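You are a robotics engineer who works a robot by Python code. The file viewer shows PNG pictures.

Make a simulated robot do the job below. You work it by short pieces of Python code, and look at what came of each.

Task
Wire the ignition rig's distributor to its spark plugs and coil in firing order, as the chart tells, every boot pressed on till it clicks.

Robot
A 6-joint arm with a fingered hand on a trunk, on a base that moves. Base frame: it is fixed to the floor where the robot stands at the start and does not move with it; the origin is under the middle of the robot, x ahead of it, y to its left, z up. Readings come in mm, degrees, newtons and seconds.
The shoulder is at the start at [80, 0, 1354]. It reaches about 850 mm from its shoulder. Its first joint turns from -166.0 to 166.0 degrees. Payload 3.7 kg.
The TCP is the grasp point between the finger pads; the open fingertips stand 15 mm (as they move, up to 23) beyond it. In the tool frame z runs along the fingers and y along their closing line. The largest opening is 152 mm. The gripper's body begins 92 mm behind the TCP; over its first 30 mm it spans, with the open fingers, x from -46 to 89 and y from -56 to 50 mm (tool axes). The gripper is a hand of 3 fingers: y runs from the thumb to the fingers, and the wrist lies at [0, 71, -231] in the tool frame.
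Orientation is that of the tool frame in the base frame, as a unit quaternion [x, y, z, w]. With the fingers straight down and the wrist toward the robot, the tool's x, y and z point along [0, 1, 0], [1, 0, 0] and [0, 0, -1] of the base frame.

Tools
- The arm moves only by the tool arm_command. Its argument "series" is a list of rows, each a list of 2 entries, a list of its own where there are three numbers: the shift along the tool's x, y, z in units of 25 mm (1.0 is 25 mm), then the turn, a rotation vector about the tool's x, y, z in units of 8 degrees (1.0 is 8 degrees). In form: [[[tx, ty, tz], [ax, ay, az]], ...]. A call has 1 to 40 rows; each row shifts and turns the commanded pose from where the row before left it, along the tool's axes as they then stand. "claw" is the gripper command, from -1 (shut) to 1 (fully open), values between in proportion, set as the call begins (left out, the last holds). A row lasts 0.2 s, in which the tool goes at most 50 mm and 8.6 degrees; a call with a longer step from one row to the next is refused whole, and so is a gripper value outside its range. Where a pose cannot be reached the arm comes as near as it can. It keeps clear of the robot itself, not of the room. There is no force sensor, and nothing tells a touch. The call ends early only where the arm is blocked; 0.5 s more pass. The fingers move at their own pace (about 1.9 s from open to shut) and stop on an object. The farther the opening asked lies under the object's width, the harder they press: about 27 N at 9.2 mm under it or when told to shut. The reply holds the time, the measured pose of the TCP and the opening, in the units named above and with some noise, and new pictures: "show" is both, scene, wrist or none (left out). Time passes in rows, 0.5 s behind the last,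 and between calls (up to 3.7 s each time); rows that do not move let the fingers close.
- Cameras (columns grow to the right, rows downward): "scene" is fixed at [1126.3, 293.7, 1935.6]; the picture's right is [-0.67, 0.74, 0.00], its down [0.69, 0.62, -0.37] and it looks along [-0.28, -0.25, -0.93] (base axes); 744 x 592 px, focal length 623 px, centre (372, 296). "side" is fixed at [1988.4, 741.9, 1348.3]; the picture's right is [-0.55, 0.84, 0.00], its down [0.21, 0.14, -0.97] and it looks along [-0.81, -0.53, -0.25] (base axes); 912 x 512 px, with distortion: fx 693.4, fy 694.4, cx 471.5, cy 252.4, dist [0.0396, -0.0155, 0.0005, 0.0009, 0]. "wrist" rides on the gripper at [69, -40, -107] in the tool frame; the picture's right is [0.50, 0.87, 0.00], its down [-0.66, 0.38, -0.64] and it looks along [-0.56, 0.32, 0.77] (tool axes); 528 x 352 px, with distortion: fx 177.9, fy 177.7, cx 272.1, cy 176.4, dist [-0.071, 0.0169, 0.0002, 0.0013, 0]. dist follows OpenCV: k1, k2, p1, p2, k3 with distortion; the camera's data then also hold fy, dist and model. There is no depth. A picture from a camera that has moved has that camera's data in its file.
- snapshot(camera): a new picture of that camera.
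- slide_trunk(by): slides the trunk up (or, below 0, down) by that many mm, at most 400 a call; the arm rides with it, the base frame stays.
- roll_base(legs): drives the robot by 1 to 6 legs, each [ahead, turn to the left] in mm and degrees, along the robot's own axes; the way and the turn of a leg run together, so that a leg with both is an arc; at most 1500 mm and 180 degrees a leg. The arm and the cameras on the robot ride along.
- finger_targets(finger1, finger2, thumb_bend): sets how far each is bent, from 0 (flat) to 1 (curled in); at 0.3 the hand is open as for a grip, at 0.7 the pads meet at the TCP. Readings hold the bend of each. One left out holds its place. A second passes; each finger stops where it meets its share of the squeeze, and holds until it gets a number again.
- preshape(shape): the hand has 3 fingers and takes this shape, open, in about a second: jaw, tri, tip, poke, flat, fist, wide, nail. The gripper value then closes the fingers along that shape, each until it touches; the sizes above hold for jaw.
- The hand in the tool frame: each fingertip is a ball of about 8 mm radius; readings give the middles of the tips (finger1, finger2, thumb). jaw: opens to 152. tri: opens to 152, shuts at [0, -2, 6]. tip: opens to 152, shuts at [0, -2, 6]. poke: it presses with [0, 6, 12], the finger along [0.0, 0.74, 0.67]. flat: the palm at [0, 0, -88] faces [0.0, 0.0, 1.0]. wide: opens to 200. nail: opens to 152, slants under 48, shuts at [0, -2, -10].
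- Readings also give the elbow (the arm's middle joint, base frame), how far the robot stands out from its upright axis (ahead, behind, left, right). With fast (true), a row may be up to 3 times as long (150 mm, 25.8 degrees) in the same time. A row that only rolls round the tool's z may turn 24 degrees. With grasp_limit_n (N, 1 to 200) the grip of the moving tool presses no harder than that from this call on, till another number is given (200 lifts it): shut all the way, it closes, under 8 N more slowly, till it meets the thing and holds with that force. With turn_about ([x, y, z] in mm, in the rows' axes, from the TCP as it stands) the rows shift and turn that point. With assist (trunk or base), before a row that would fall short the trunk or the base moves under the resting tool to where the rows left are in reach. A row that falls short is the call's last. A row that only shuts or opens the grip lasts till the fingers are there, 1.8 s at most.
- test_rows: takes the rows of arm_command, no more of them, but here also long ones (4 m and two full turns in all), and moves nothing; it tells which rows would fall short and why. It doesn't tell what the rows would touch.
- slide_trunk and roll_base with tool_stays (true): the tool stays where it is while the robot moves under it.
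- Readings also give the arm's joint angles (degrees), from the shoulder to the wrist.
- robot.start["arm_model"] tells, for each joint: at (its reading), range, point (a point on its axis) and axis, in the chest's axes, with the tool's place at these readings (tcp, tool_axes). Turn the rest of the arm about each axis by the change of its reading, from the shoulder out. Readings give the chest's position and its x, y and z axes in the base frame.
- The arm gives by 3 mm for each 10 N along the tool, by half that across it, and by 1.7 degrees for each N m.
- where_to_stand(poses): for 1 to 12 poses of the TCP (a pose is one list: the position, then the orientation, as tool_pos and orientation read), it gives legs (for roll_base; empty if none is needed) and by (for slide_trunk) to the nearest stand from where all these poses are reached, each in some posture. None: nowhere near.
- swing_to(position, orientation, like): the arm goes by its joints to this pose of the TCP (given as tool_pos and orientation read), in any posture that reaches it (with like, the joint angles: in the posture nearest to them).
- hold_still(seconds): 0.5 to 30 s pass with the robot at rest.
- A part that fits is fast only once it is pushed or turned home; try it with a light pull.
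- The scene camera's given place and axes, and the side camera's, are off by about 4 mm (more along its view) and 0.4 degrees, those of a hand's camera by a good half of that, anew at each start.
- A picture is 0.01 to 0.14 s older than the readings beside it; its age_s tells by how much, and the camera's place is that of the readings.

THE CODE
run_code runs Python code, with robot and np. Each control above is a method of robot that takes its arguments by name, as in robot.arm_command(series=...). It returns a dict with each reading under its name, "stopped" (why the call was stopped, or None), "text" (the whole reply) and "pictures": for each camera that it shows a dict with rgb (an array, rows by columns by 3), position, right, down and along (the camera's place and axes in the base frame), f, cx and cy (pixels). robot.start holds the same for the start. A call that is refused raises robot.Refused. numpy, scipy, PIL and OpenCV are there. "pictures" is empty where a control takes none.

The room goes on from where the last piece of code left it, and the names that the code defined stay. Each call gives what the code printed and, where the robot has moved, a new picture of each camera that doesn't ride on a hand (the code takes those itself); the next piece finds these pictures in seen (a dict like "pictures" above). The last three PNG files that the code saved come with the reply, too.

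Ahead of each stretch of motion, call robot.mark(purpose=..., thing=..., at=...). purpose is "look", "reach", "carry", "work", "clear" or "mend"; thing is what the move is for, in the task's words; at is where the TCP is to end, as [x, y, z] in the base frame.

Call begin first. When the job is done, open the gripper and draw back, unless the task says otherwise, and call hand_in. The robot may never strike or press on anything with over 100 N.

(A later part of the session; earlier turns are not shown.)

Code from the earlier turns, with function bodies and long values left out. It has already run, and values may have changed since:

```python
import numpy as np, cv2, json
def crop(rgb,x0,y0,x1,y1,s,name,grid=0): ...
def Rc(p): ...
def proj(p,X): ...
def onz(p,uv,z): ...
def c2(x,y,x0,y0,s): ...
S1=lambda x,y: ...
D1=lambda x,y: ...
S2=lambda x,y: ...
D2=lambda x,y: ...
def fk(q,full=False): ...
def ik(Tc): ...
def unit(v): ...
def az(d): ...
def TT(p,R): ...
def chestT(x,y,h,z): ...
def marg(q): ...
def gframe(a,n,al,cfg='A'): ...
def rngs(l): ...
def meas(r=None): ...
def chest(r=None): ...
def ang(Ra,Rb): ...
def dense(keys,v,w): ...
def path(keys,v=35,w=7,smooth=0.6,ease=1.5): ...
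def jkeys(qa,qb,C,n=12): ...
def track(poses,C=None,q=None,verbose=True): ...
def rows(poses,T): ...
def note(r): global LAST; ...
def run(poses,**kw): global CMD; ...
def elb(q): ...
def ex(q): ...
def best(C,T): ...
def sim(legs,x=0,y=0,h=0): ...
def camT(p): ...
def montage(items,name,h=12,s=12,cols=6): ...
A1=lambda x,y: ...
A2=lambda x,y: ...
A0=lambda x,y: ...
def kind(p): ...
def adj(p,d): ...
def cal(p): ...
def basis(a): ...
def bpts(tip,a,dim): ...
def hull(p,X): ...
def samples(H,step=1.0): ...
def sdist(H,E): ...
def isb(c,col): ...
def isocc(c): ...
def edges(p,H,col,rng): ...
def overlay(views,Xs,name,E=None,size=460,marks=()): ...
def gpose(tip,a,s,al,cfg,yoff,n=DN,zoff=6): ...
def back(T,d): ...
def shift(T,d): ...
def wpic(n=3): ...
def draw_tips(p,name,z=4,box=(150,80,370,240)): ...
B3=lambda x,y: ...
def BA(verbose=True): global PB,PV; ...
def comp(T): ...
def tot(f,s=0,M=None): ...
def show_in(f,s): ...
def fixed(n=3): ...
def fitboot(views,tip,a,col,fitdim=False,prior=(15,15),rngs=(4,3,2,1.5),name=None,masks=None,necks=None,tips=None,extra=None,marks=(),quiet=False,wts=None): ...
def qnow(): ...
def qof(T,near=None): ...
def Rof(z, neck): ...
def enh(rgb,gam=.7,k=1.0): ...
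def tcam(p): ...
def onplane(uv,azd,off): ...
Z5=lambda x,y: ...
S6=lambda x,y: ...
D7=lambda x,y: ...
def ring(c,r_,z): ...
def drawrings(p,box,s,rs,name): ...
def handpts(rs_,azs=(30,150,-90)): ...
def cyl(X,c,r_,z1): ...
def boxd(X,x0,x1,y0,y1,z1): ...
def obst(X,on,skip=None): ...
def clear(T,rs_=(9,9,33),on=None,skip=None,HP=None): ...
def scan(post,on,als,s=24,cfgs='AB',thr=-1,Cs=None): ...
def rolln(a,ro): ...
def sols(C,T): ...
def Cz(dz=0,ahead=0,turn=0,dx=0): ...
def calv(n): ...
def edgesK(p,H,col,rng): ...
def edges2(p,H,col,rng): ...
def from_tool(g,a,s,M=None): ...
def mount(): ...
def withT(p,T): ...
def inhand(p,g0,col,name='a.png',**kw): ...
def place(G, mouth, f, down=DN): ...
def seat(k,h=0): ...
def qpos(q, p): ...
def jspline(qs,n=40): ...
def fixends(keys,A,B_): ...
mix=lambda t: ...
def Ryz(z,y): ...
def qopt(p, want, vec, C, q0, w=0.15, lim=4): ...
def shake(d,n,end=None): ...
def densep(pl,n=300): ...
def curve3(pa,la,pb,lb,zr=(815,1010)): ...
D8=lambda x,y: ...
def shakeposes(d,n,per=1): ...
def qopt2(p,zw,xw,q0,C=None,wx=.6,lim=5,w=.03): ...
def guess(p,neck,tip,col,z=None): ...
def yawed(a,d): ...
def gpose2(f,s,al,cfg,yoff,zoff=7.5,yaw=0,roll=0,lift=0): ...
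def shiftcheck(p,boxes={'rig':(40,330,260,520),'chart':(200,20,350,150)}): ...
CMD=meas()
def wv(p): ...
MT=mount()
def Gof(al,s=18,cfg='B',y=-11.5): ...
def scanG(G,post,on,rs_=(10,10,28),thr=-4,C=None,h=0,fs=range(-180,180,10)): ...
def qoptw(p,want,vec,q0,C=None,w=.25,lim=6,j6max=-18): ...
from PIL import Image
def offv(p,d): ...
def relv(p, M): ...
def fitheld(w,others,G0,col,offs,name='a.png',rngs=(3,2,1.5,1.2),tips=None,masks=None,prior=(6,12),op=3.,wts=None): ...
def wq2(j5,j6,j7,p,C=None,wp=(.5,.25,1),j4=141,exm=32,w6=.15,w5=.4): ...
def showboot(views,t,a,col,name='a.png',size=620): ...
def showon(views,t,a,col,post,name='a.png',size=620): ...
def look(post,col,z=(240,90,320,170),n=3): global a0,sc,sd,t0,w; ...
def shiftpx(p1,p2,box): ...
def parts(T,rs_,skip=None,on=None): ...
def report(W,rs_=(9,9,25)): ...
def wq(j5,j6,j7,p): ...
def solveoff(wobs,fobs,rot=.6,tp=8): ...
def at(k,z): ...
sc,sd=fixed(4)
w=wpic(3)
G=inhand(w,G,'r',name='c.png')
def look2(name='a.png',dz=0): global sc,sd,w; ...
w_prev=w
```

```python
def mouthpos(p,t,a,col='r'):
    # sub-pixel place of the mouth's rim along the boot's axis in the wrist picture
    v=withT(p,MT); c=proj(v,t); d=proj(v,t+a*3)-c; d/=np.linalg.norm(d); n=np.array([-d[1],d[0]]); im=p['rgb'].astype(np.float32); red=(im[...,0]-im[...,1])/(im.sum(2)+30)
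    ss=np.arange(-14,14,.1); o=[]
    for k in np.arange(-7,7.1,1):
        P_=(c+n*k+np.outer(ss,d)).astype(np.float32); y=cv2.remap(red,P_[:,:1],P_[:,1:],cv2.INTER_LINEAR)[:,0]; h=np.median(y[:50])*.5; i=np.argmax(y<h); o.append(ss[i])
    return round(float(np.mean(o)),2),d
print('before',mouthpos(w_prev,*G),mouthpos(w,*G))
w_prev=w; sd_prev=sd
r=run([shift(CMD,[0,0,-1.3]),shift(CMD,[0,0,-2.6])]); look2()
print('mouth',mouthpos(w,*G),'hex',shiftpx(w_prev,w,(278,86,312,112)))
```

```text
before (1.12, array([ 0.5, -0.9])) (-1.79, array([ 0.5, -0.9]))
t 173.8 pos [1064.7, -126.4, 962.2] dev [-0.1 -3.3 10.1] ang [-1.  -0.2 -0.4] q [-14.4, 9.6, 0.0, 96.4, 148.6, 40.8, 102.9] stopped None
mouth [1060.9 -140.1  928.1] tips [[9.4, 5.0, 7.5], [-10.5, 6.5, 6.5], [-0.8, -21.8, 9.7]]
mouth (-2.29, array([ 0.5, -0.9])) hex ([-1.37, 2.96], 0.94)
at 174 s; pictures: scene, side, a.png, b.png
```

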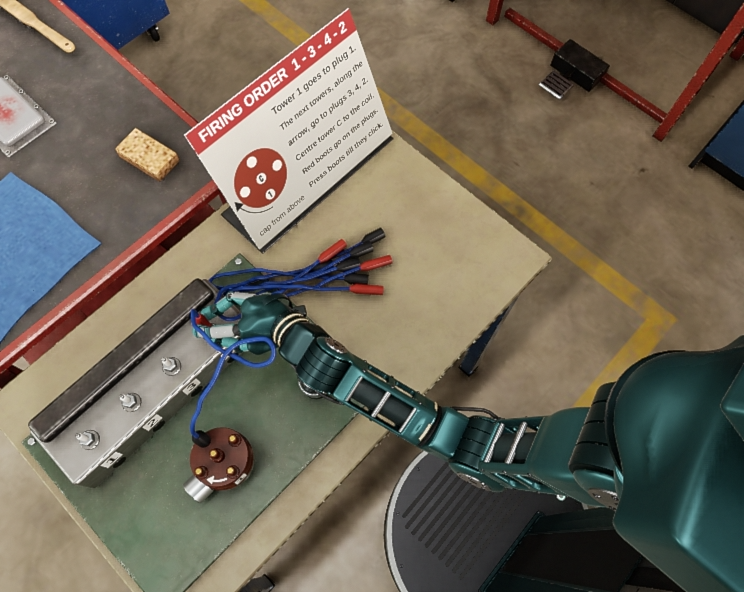

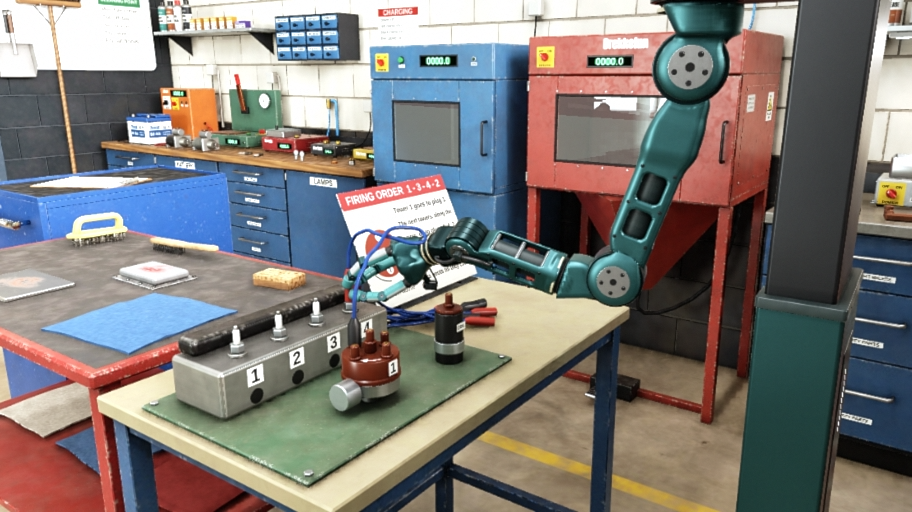

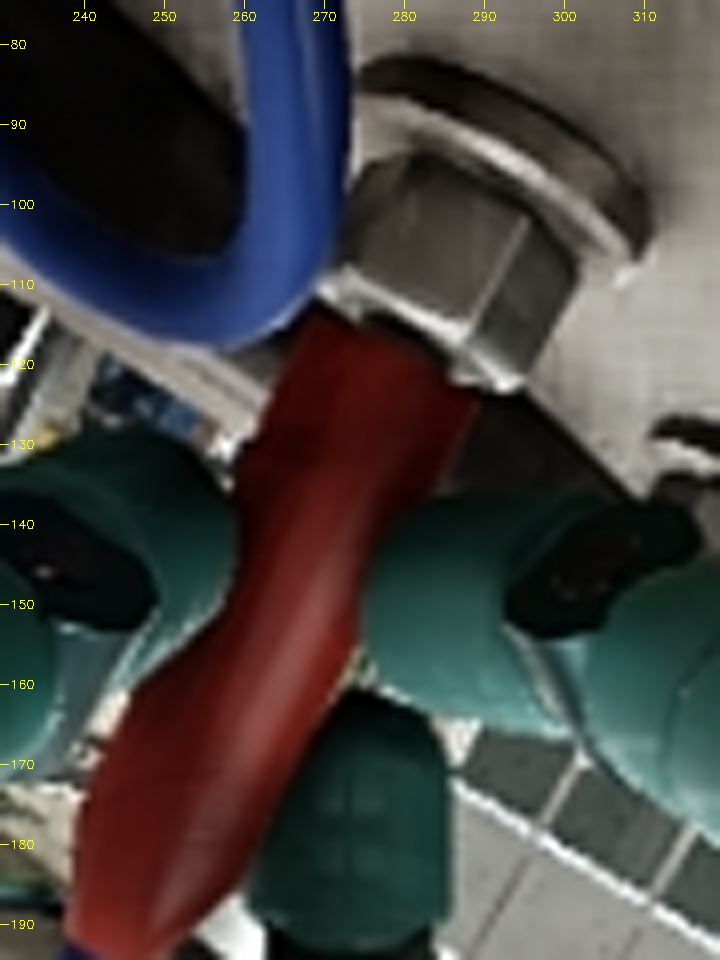

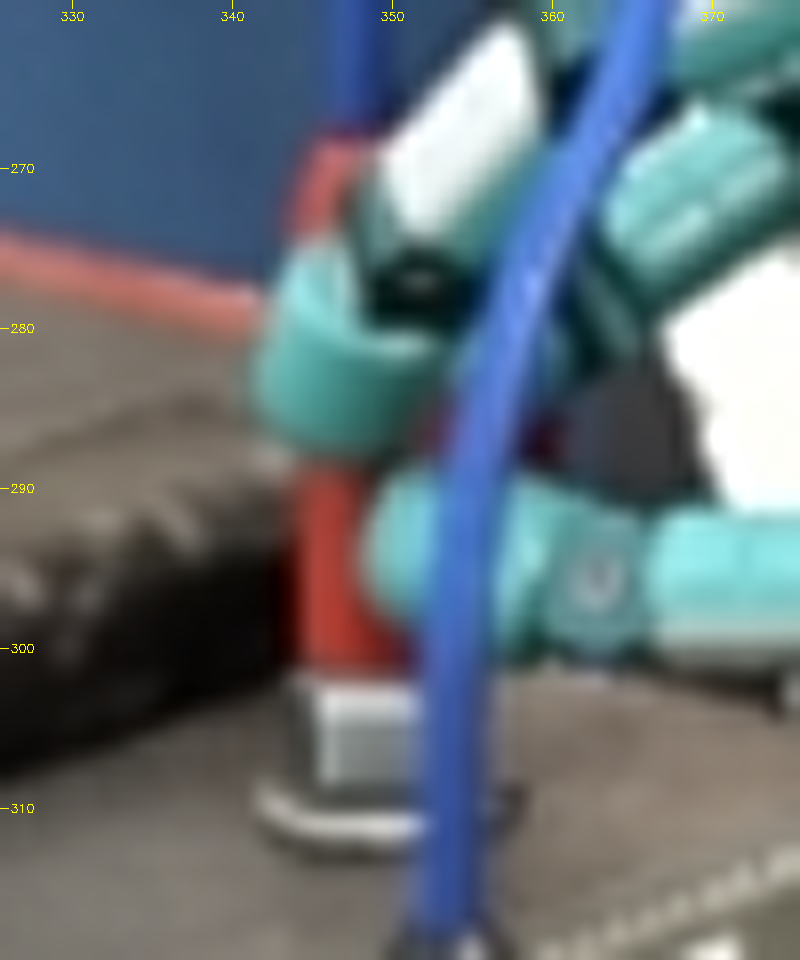

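```python
w_prev=w; sd_prev=sd
r=run([shift(CMD,[0,0,-1.]),shift(CMD,[0,0,-2.])]); look2()
print('mouth',mouthpos(w,*G),'hex',shiftpx(w_prev,w,(277,88,311,114)))
```

```text
t 174.7 pos [1066.2, -125.0, 959.3] dev [ 1.4 -1.9  9.2] ang [-1.  -0.4 -0.5] q [-14.3, 9.5, 0.0, 96.0, 148.7, 40.4, 103.0] stopped None
mouth [1062.5 -138.7  925.2] tips [[9.4, 5.0, 7.5], [-10.5, 6.5, 6.5], [-0.8, -21.8, 9.7]]
mouth (-3.05, array([ 0.5, -0.9])) hex ([-1.47, 3.25], 0.93)
at 175 s; pictures: scene, side, a.png, b.png
```

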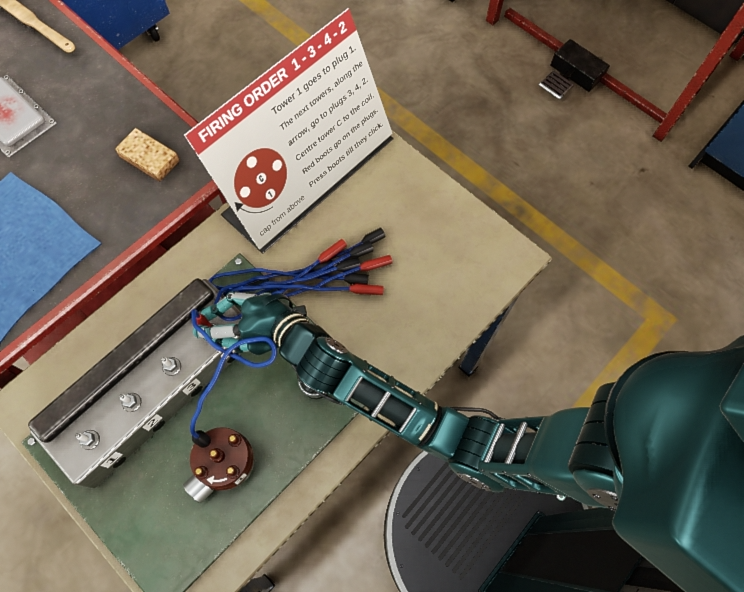

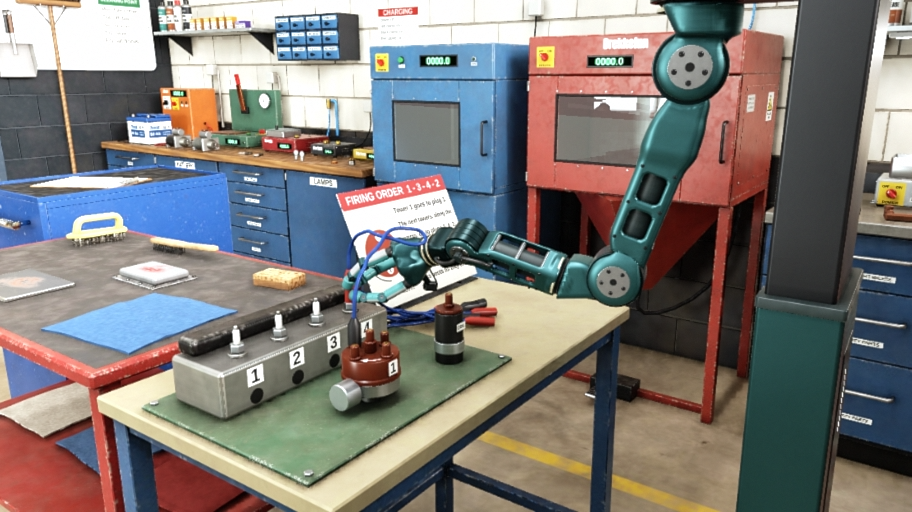

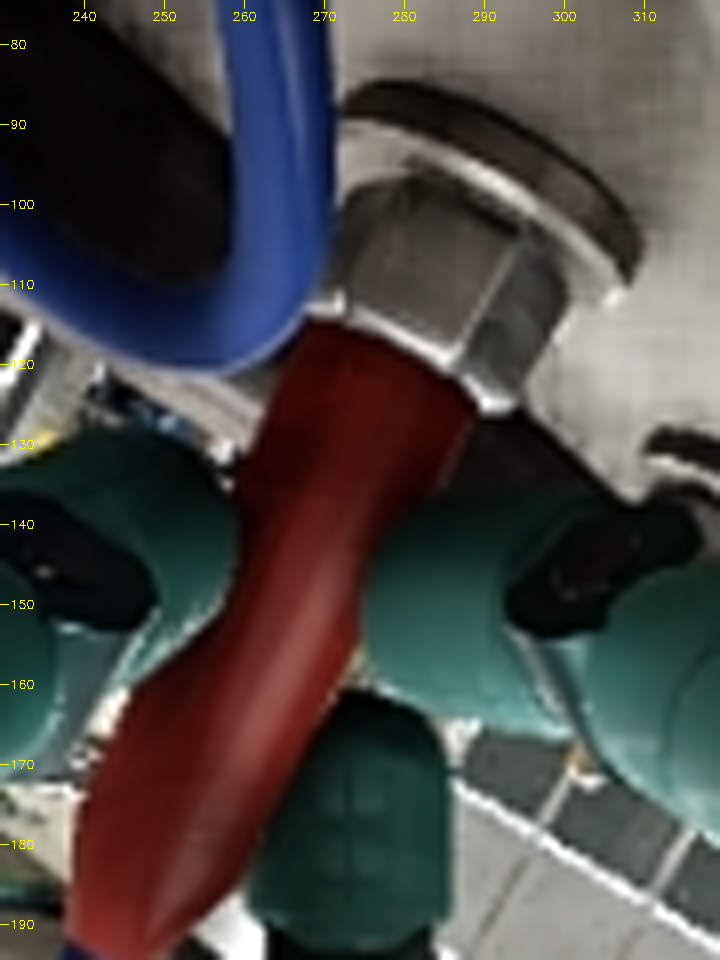

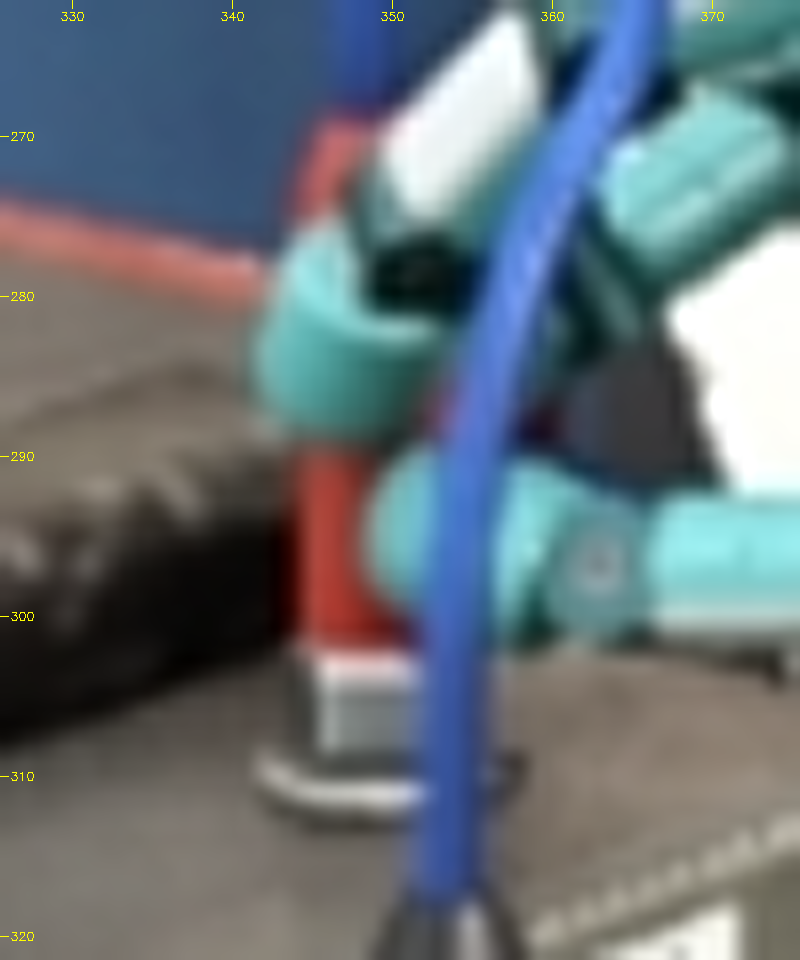

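```python
w_prev=w; sd_prev=sd
r=run([shift(CMD,[0,0,-1.]),shift(CMD,[0,0,-2.])]); look2()
print('mouth',mouthpos(w,*G),'hex',shiftpx(w_prev,w,(276,90,310,116)))
```

```text
t 175.4 pos [1065.3, -127.2, 958.5] dev [ 0.5 -4.1 10.4] ang [-1.3 -0.4 -0.4] q [-14.4, 9.6, 0.0, 95.6, 148.4, 40.0, 103.4] stopped None
mouth [1061.6 -141.1  924.5] tips [[9.4, 5.0, 7.5], [-10.5, 6.5, 6.5], [-0.8, -21.8, 9.7]]
mouth (-3.83, array([ 0.5, -0.9])) hex ([-0.63, 0.73], 0.94)
at 175 s; pictures: scene, side, a.png, b.png
```

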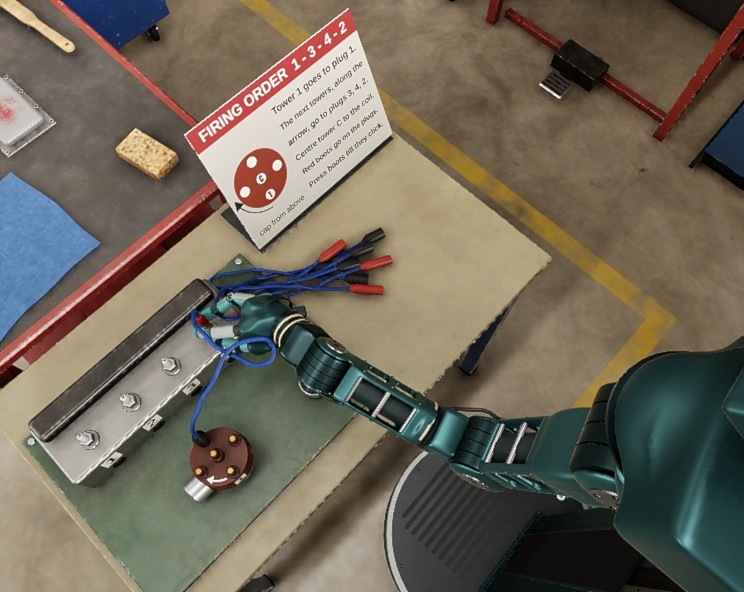

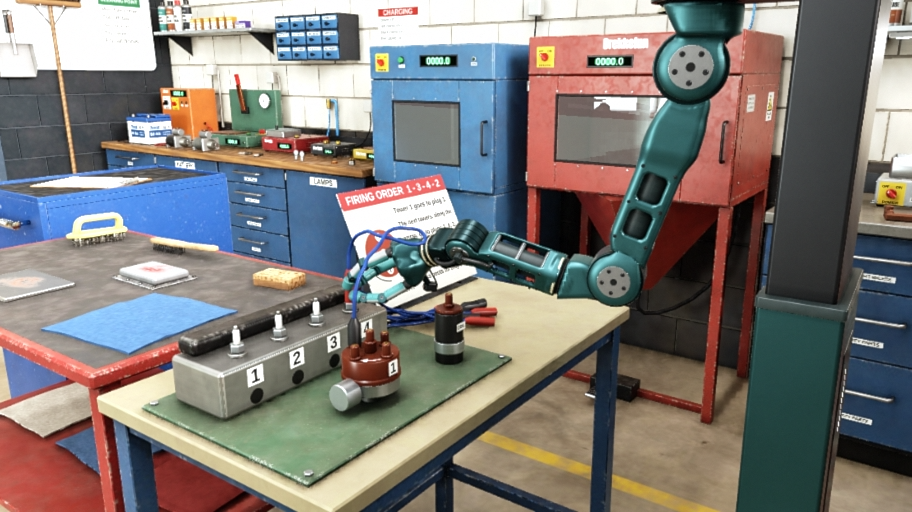

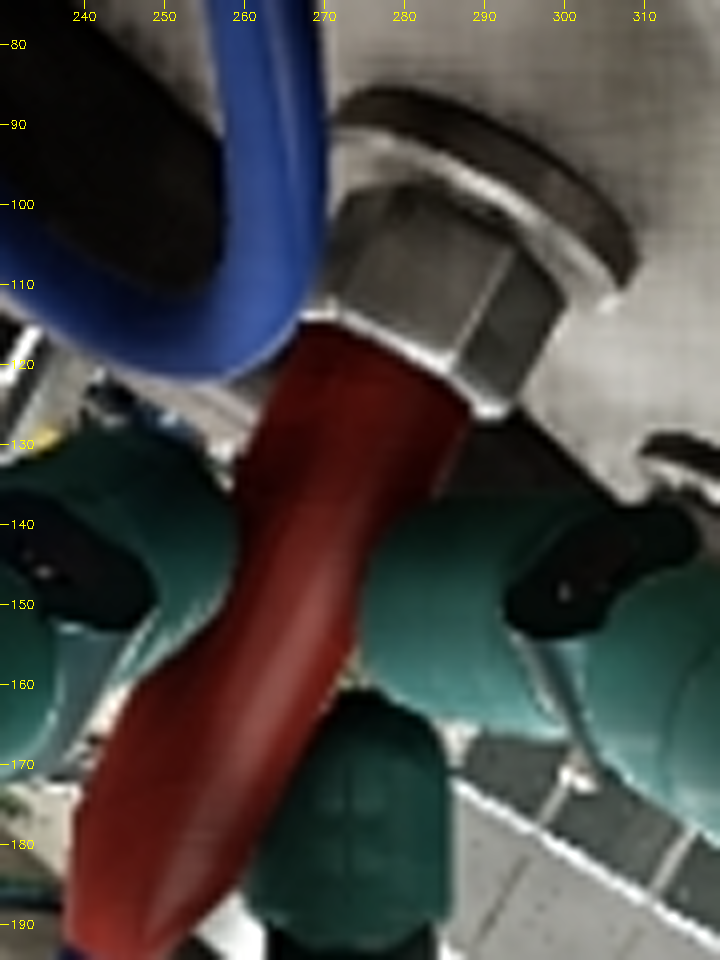

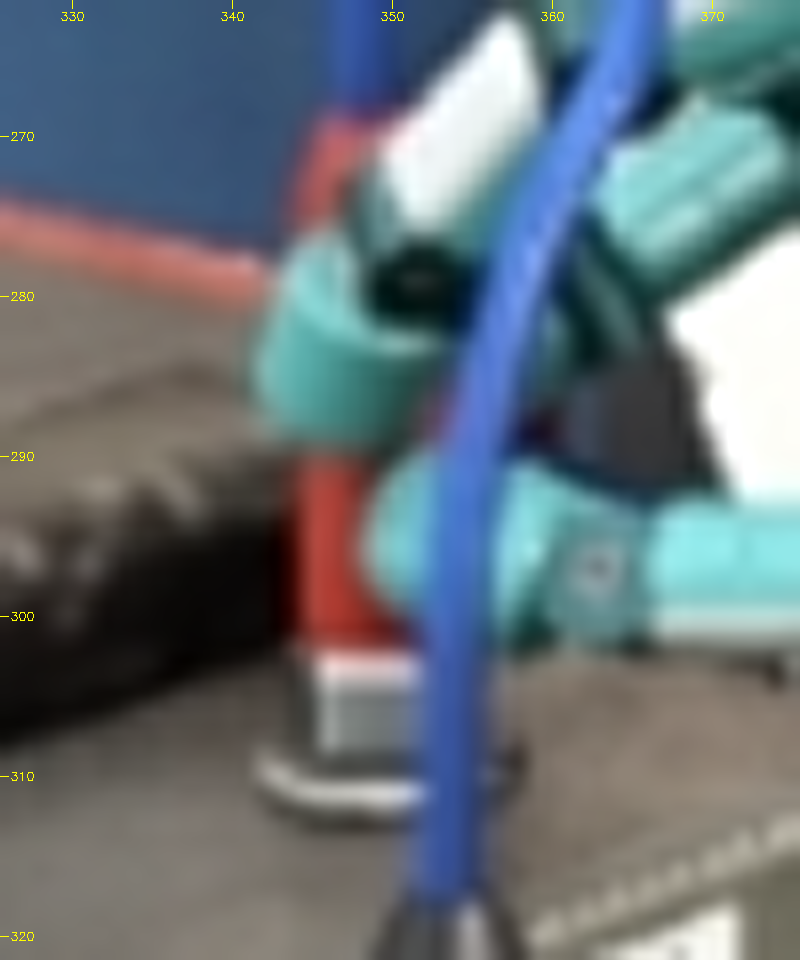

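```python
w_prev=w; sd_prev=sd; m0=mouthpos(w,*G)[0]
robot.mark(purpose="work",thing="light pull on the red boot at plug 4",at=shift(CMD,[0,0,14])[:3,3].round().tolist())
r=run([shift(CMD,[0,0,6]),shift(CMD,[0,0,11]),shift(CMD,[0,0,14])]); look2()
print('mouth',mouthpos(w,*G)[0]-m0,'hex',shiftpx(w_prev,w,(276,90,310,116)),'side',shiftpx(sd_prev,sd,(340,262,350,274)))
crop(sc['rgb'],170,200,420,340,6,'c.png',10)
```

```text
t 176.5 pos [1064.3, -127.2, 960.8] dev [-0.5 -4.1 -1.3] ang [ 0.   0.2 -0.4] q [-14.5, 9.8, 0.0, 97.2, 149.6, 42.7, 101.3] stopped None
mouth [1060.2 -140.3  926.5] tips [[9.4, 5.0, 7.5], [-10.5, 6.5, 6.5], [-0.8, -21.8, 9.7]]
mouth 2.0300000000000002 hex ([0.65, -1.93], 0.94) side ([-0.12, -0.05], 0.97)
at 176 s; pictures: scene, side, a.png, b.png, c.png
```

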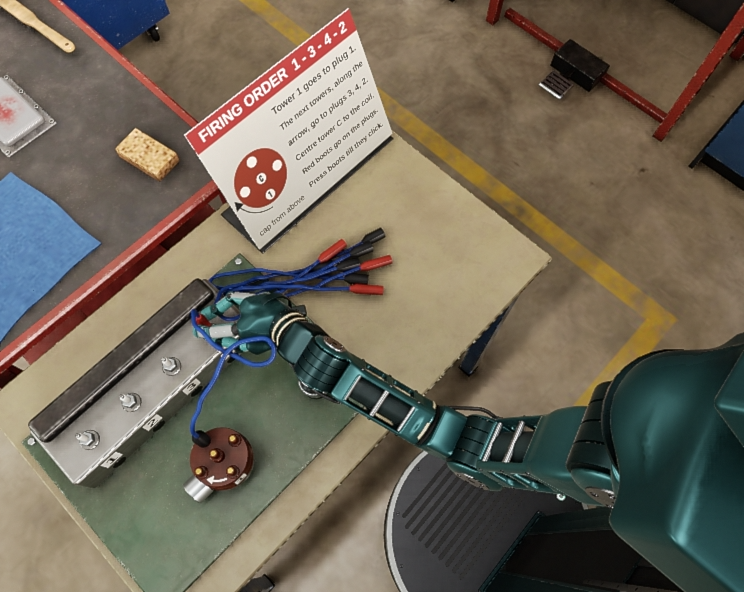

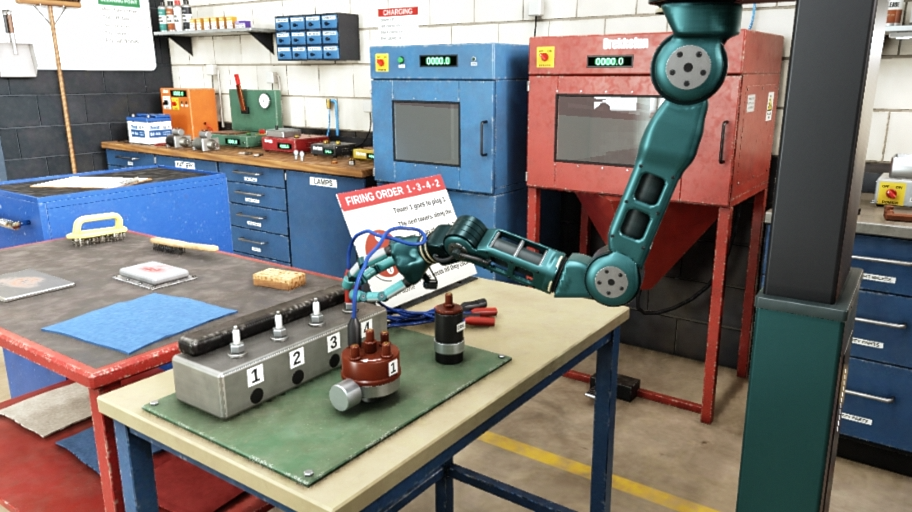

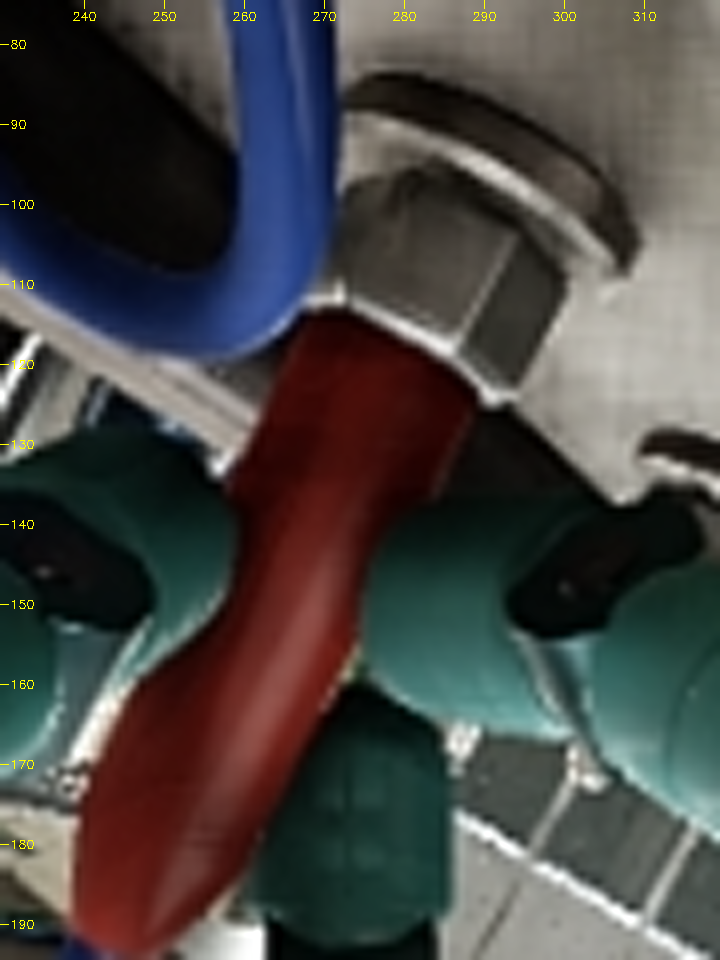

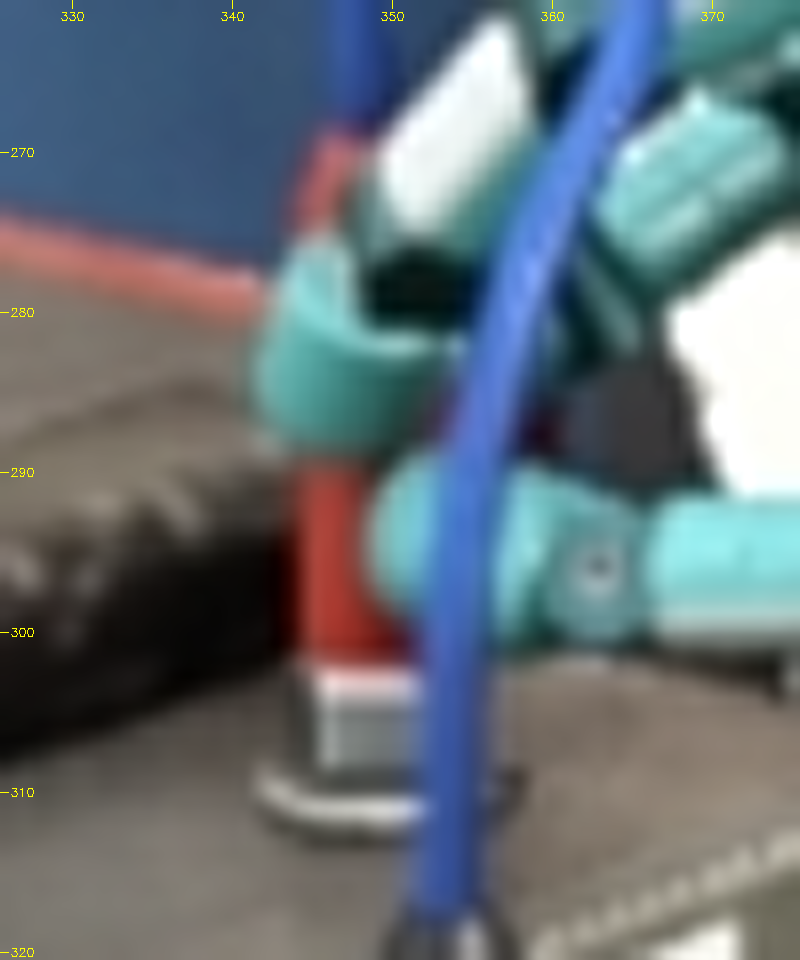

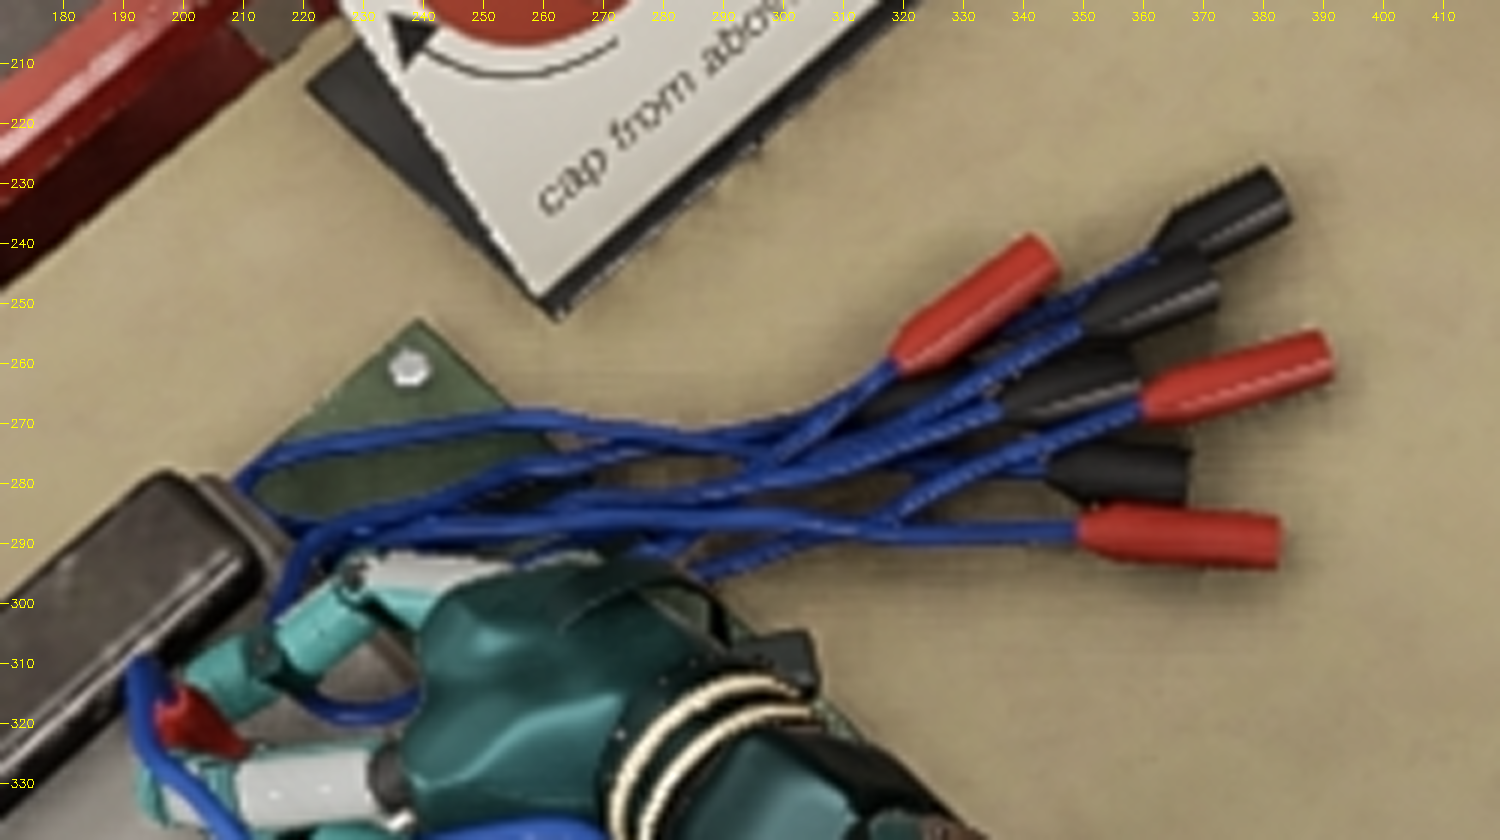

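```python
ON={'T3','p4'}
im=np.array(Image.open('a_scene.png').convert('RGB').resize((744,592),Image.LANCZOS))
crop((255*(im/255.)**.8).astype(np.uint8),200,220,400,330,9,'a.png',10)
import itertools
def scanB(G,post,on,C=None,thr=-3,rs_=(10,10,28),hs=(0,30),fs=range(-180,180,10)):
    o=[]; C=chest() if C is None else C
    for f in fs:
        T=place(G,seat(post,0),f); c=clear(T,rs_,on=on,skip=post)
        if c[0]<thr: continue
        s=[sols(C,place(G,seat(post,h),f)) for h in hs]
        o.append(f'{f}:{c[0]:.0f}'+('' if all(s) else '(noIK)')+('J'+"/".join(str(int(q[6])) for q in s[0]) if all(s) else ''))
    print('  ',post,sorted(on),' '.join(o))
for cfg in 'BA':
    Gk=Gof(30,18,cfg,-11.5); print(cfg)
    for post,on in [('C',{'T3','p4'}),('C',{'T3','p4','T4'}),('C',{'T3','p4','T2'}),('C',{'T3','p4','T1'}),('T4',{'T3','p4'}),('T4',{'T3','p4','C'}),('T2',{'T3','p4'}),('T2',{'T3','p4','C'}),('T2',{'T3','p4','C','T4'}),('T1',{'T3','p4','C','T4','T2'})]:
        scanB(Gk,post,on)
```

```text
B
   C ['T3', 'p4'] -180:-0(noIK) -170:0(noIK) -160:-3(noIK) -110:-2(noIK) -100:2(noIK) -90:5(noIK) -80:3J-31 -70:-3J-38 -20:-2J-108 -10:-1J48/-131 70:-3(noIK) 80:2(noIK) 90:4(noIK) 100:-2(noIK)
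   C ['T3', 'T4', 'p4'] -180:-0(noIK) -170:0(noIK) -160:-3(noIK) -110:-2(noIK) -100:-1(noIK) -20:-2J-108 -10:-1J48/-131 90:-1(noIK) 100:-2(noIK)
   C ['T2', 'T3', 'p4'] -180:-0(noIK) -170:-2(noIK) -90:-1(noIK) -80:0J-31 -70:-3J-38 -20:-2J-108 -10:-1J48/-131 70:-3(noIK) 80:-1(noIK)
   C ['T1', 'T3', 'p4'] -110:-2(noIK) -100:2(noIK) -90:4(noIK) -80:-2J-31 70:-3(noIK) 80:2(noIK) 90:4(noIK) 100:-2(noIK)
   T4 ['T3', 'p4'] -80:-2J-31 -70:-2J-37 -60:-2J-44 -50:-1J-54 -40:-0J111/-68 -30:-3J-91 0:3J22/-157 10:4J-168 20:5(noIK) 30:5(noIK) 40:5(noIK) 50:2J153 60:-2(noIK)
   T4 ['C', 'T3', 'p4'] -60:-2J-44 -50:-1J-54 -40:-0J111/-68 -30:-3J-91 0:3J22/-157 10:4J-168 20:5(noIK) 30:5(noIK) 40:5(noIK) 50:2J153 60:-2(noIK)
   T2 ['T3', 'p4'] -180:4(noIK) -170:5(noIK) -160:5(noIK) -150:6(noIK) -140:6(noIK) -130:6(noIK) -120:5(noIK) -110:4(noIK) -100:2(noIK) -90:0J-16 -30:-2J104/-75 110:-1(noIK) 120:-1(noIK) 130:-1(noIK) 140:0(noIK) 150:2(noIK) 160:3(noIK) 170:3(noIK)
   T2 ['C', 'T3', 'p4'] -180:4(noIK) -170:5(noIK) -160:5(noIK) -150:6(noIK) -140:6(noIK) -130:6(noIK) -120:4(noIK) -110:1(noIK) -100:-1(noIK) 120:-1(noIK) 130:-1(noIK) 140:0(noIK) 150:2(noIK) 160:3(noIK) 170:3(noIK)
   T2 ['C', 'T3', 'T4', 'p4'] -180:4(noIK) -170:5(noIK) -160:5(noIK) -150:6(noIK) -140:6(noIK) -130:6(noIK) -120:4(noIK) -110:1(noIK) -100:-1(noIK) 120:-1(noIK) 130:-1(noIK) 140:0(noIK) 150:2(noIK) 160:3(noIK) 170:3(noIK)
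   T1 ['C', 'T2', 'T3', 'T4', 'p4'] -150:-2(noIK) -140:-2(noIK) -130:-0(noIK) -120:1(noIK) -110:2(noIK) -100:2(noIK) -90:3(noIK) -80:4J-27 -70:4J-33 -60:5J-40 -50:5J-47 -40:4J-58 -30:-2J103/-76
A
   C ['T3', 'p4'] -180:-3(noIK) -170:0(noIK) -160:-3J-152 -110:-1J153 -100:5J-42/137 -90:5J116 -80:1J91 -70:-3J-108/71 -20:-1J26 -10:0(noIK) 0:-2(noIK) 80:0(noIK) 90:5(noIK) 100:1(noIK) 110:-3(noIK)
   C ['T3', 'T4', 'p4'] -180:-3(noIK) -170:0(noIK) -160:-3J-152 -110:-1J153 -100:0J-42/137 -90:-2J116 -10:-0(noIK) 0:-2(noIK) 90:-3(noIK) 100:-0(noIK) 110:-3(noIK)
   C ['T2', 'T3', 'p4'] -180:-3(noIK) -170:0(noIK) -160:-3J-152 -80:-0J91 -70:-3J-108/71 -20:-1J26 -10:0(noIK) 0:-2(noIK) 80:0(noIK) 90:-1(noIK)
   C ['T1', 'T3', 'p4'] -180:-3(noIK) -100:-0J-42/137 -90:5J116 -80:1J91 -70:-3J-108/71 80:0(noIK) 90:5(noIK) 100:1(noIK) 110:-3(noIK)
   T4 ['T3', 'p4'] -150:-3(noIK) -100:-2J-45/134 -90:1J108 -80:2J-97/82 -70:4J62 -60:6J50 -50:6J42 -40:5J35 -30:5J29 -20:4(noIK) -10:4(noIK) 0:3(noIK) 10:2(noIK) 20:2(noIK) 30:-2(noIK) 60:-2(noIK) 70:-2(noIK)
   T4 ['C', 'T3', 'p4'] -80:-0J-97/82 -70:2J62 -60:4J50 -50:6J42 -40:5J35 -30:5J29 -20:4(noIK) -10:4(noIK) 0:3(noIK) 10:2(noIK) 20:2(noIK) 30:-2(noIK) 60:-2(noIK)
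   T2 ['T3', 'p4'] -180:4(noIK) -170:3(noIK) -160:2(noIK) -150:1J-151 -140:0(noIK) -130:-1(noIK) -120:-1(noIK) -110:-1J-19/160 -100:-3J-35/144 120:0(noIK) 130:6(noIK) 140:6(noIK) 150:6(noIK) 160:5(noIK) 170:4(noIK)
   T2 ['C', 'T3', 'p4'] -180:4(noIK) -170:3(noIK) -160:2(noIK) -150:1J-151 -140:0(noIK) -130:-1(noIK) -120:-1(noIK) 120:0(noIK) 130:6(noIK) 140:6(noIK) 150:6(noIK) 160:5(noIK) 170:4(noIK)
   T2 ['C', 'T3', 'T4', 'p4'] -180:4(noIK) -170:3(noIK) -160:2(noIK) -150:1J-151 -140:0(noIK) -130:-1(noIK) -120:-1(noIK) 120:0(noIK) 130:6(noIK) 140:6(noIK) 150:6(noIK) 160:5(noIK) 170:4(noIK)
   T1 ['C', 'T2', 'T3', 'T4', 'p4'] -150:-0(noIK) -140:5(noIK) -130:5(noIK) -120:5(noIK) -110:4J160 -100:4J-33/146 -90:3J125 -80:2J97 -70:2J-106/73 -60:0J56 -50:-1J46 -40:-2J39 -30:-2J33
at 176 s; pictures: a.png
```

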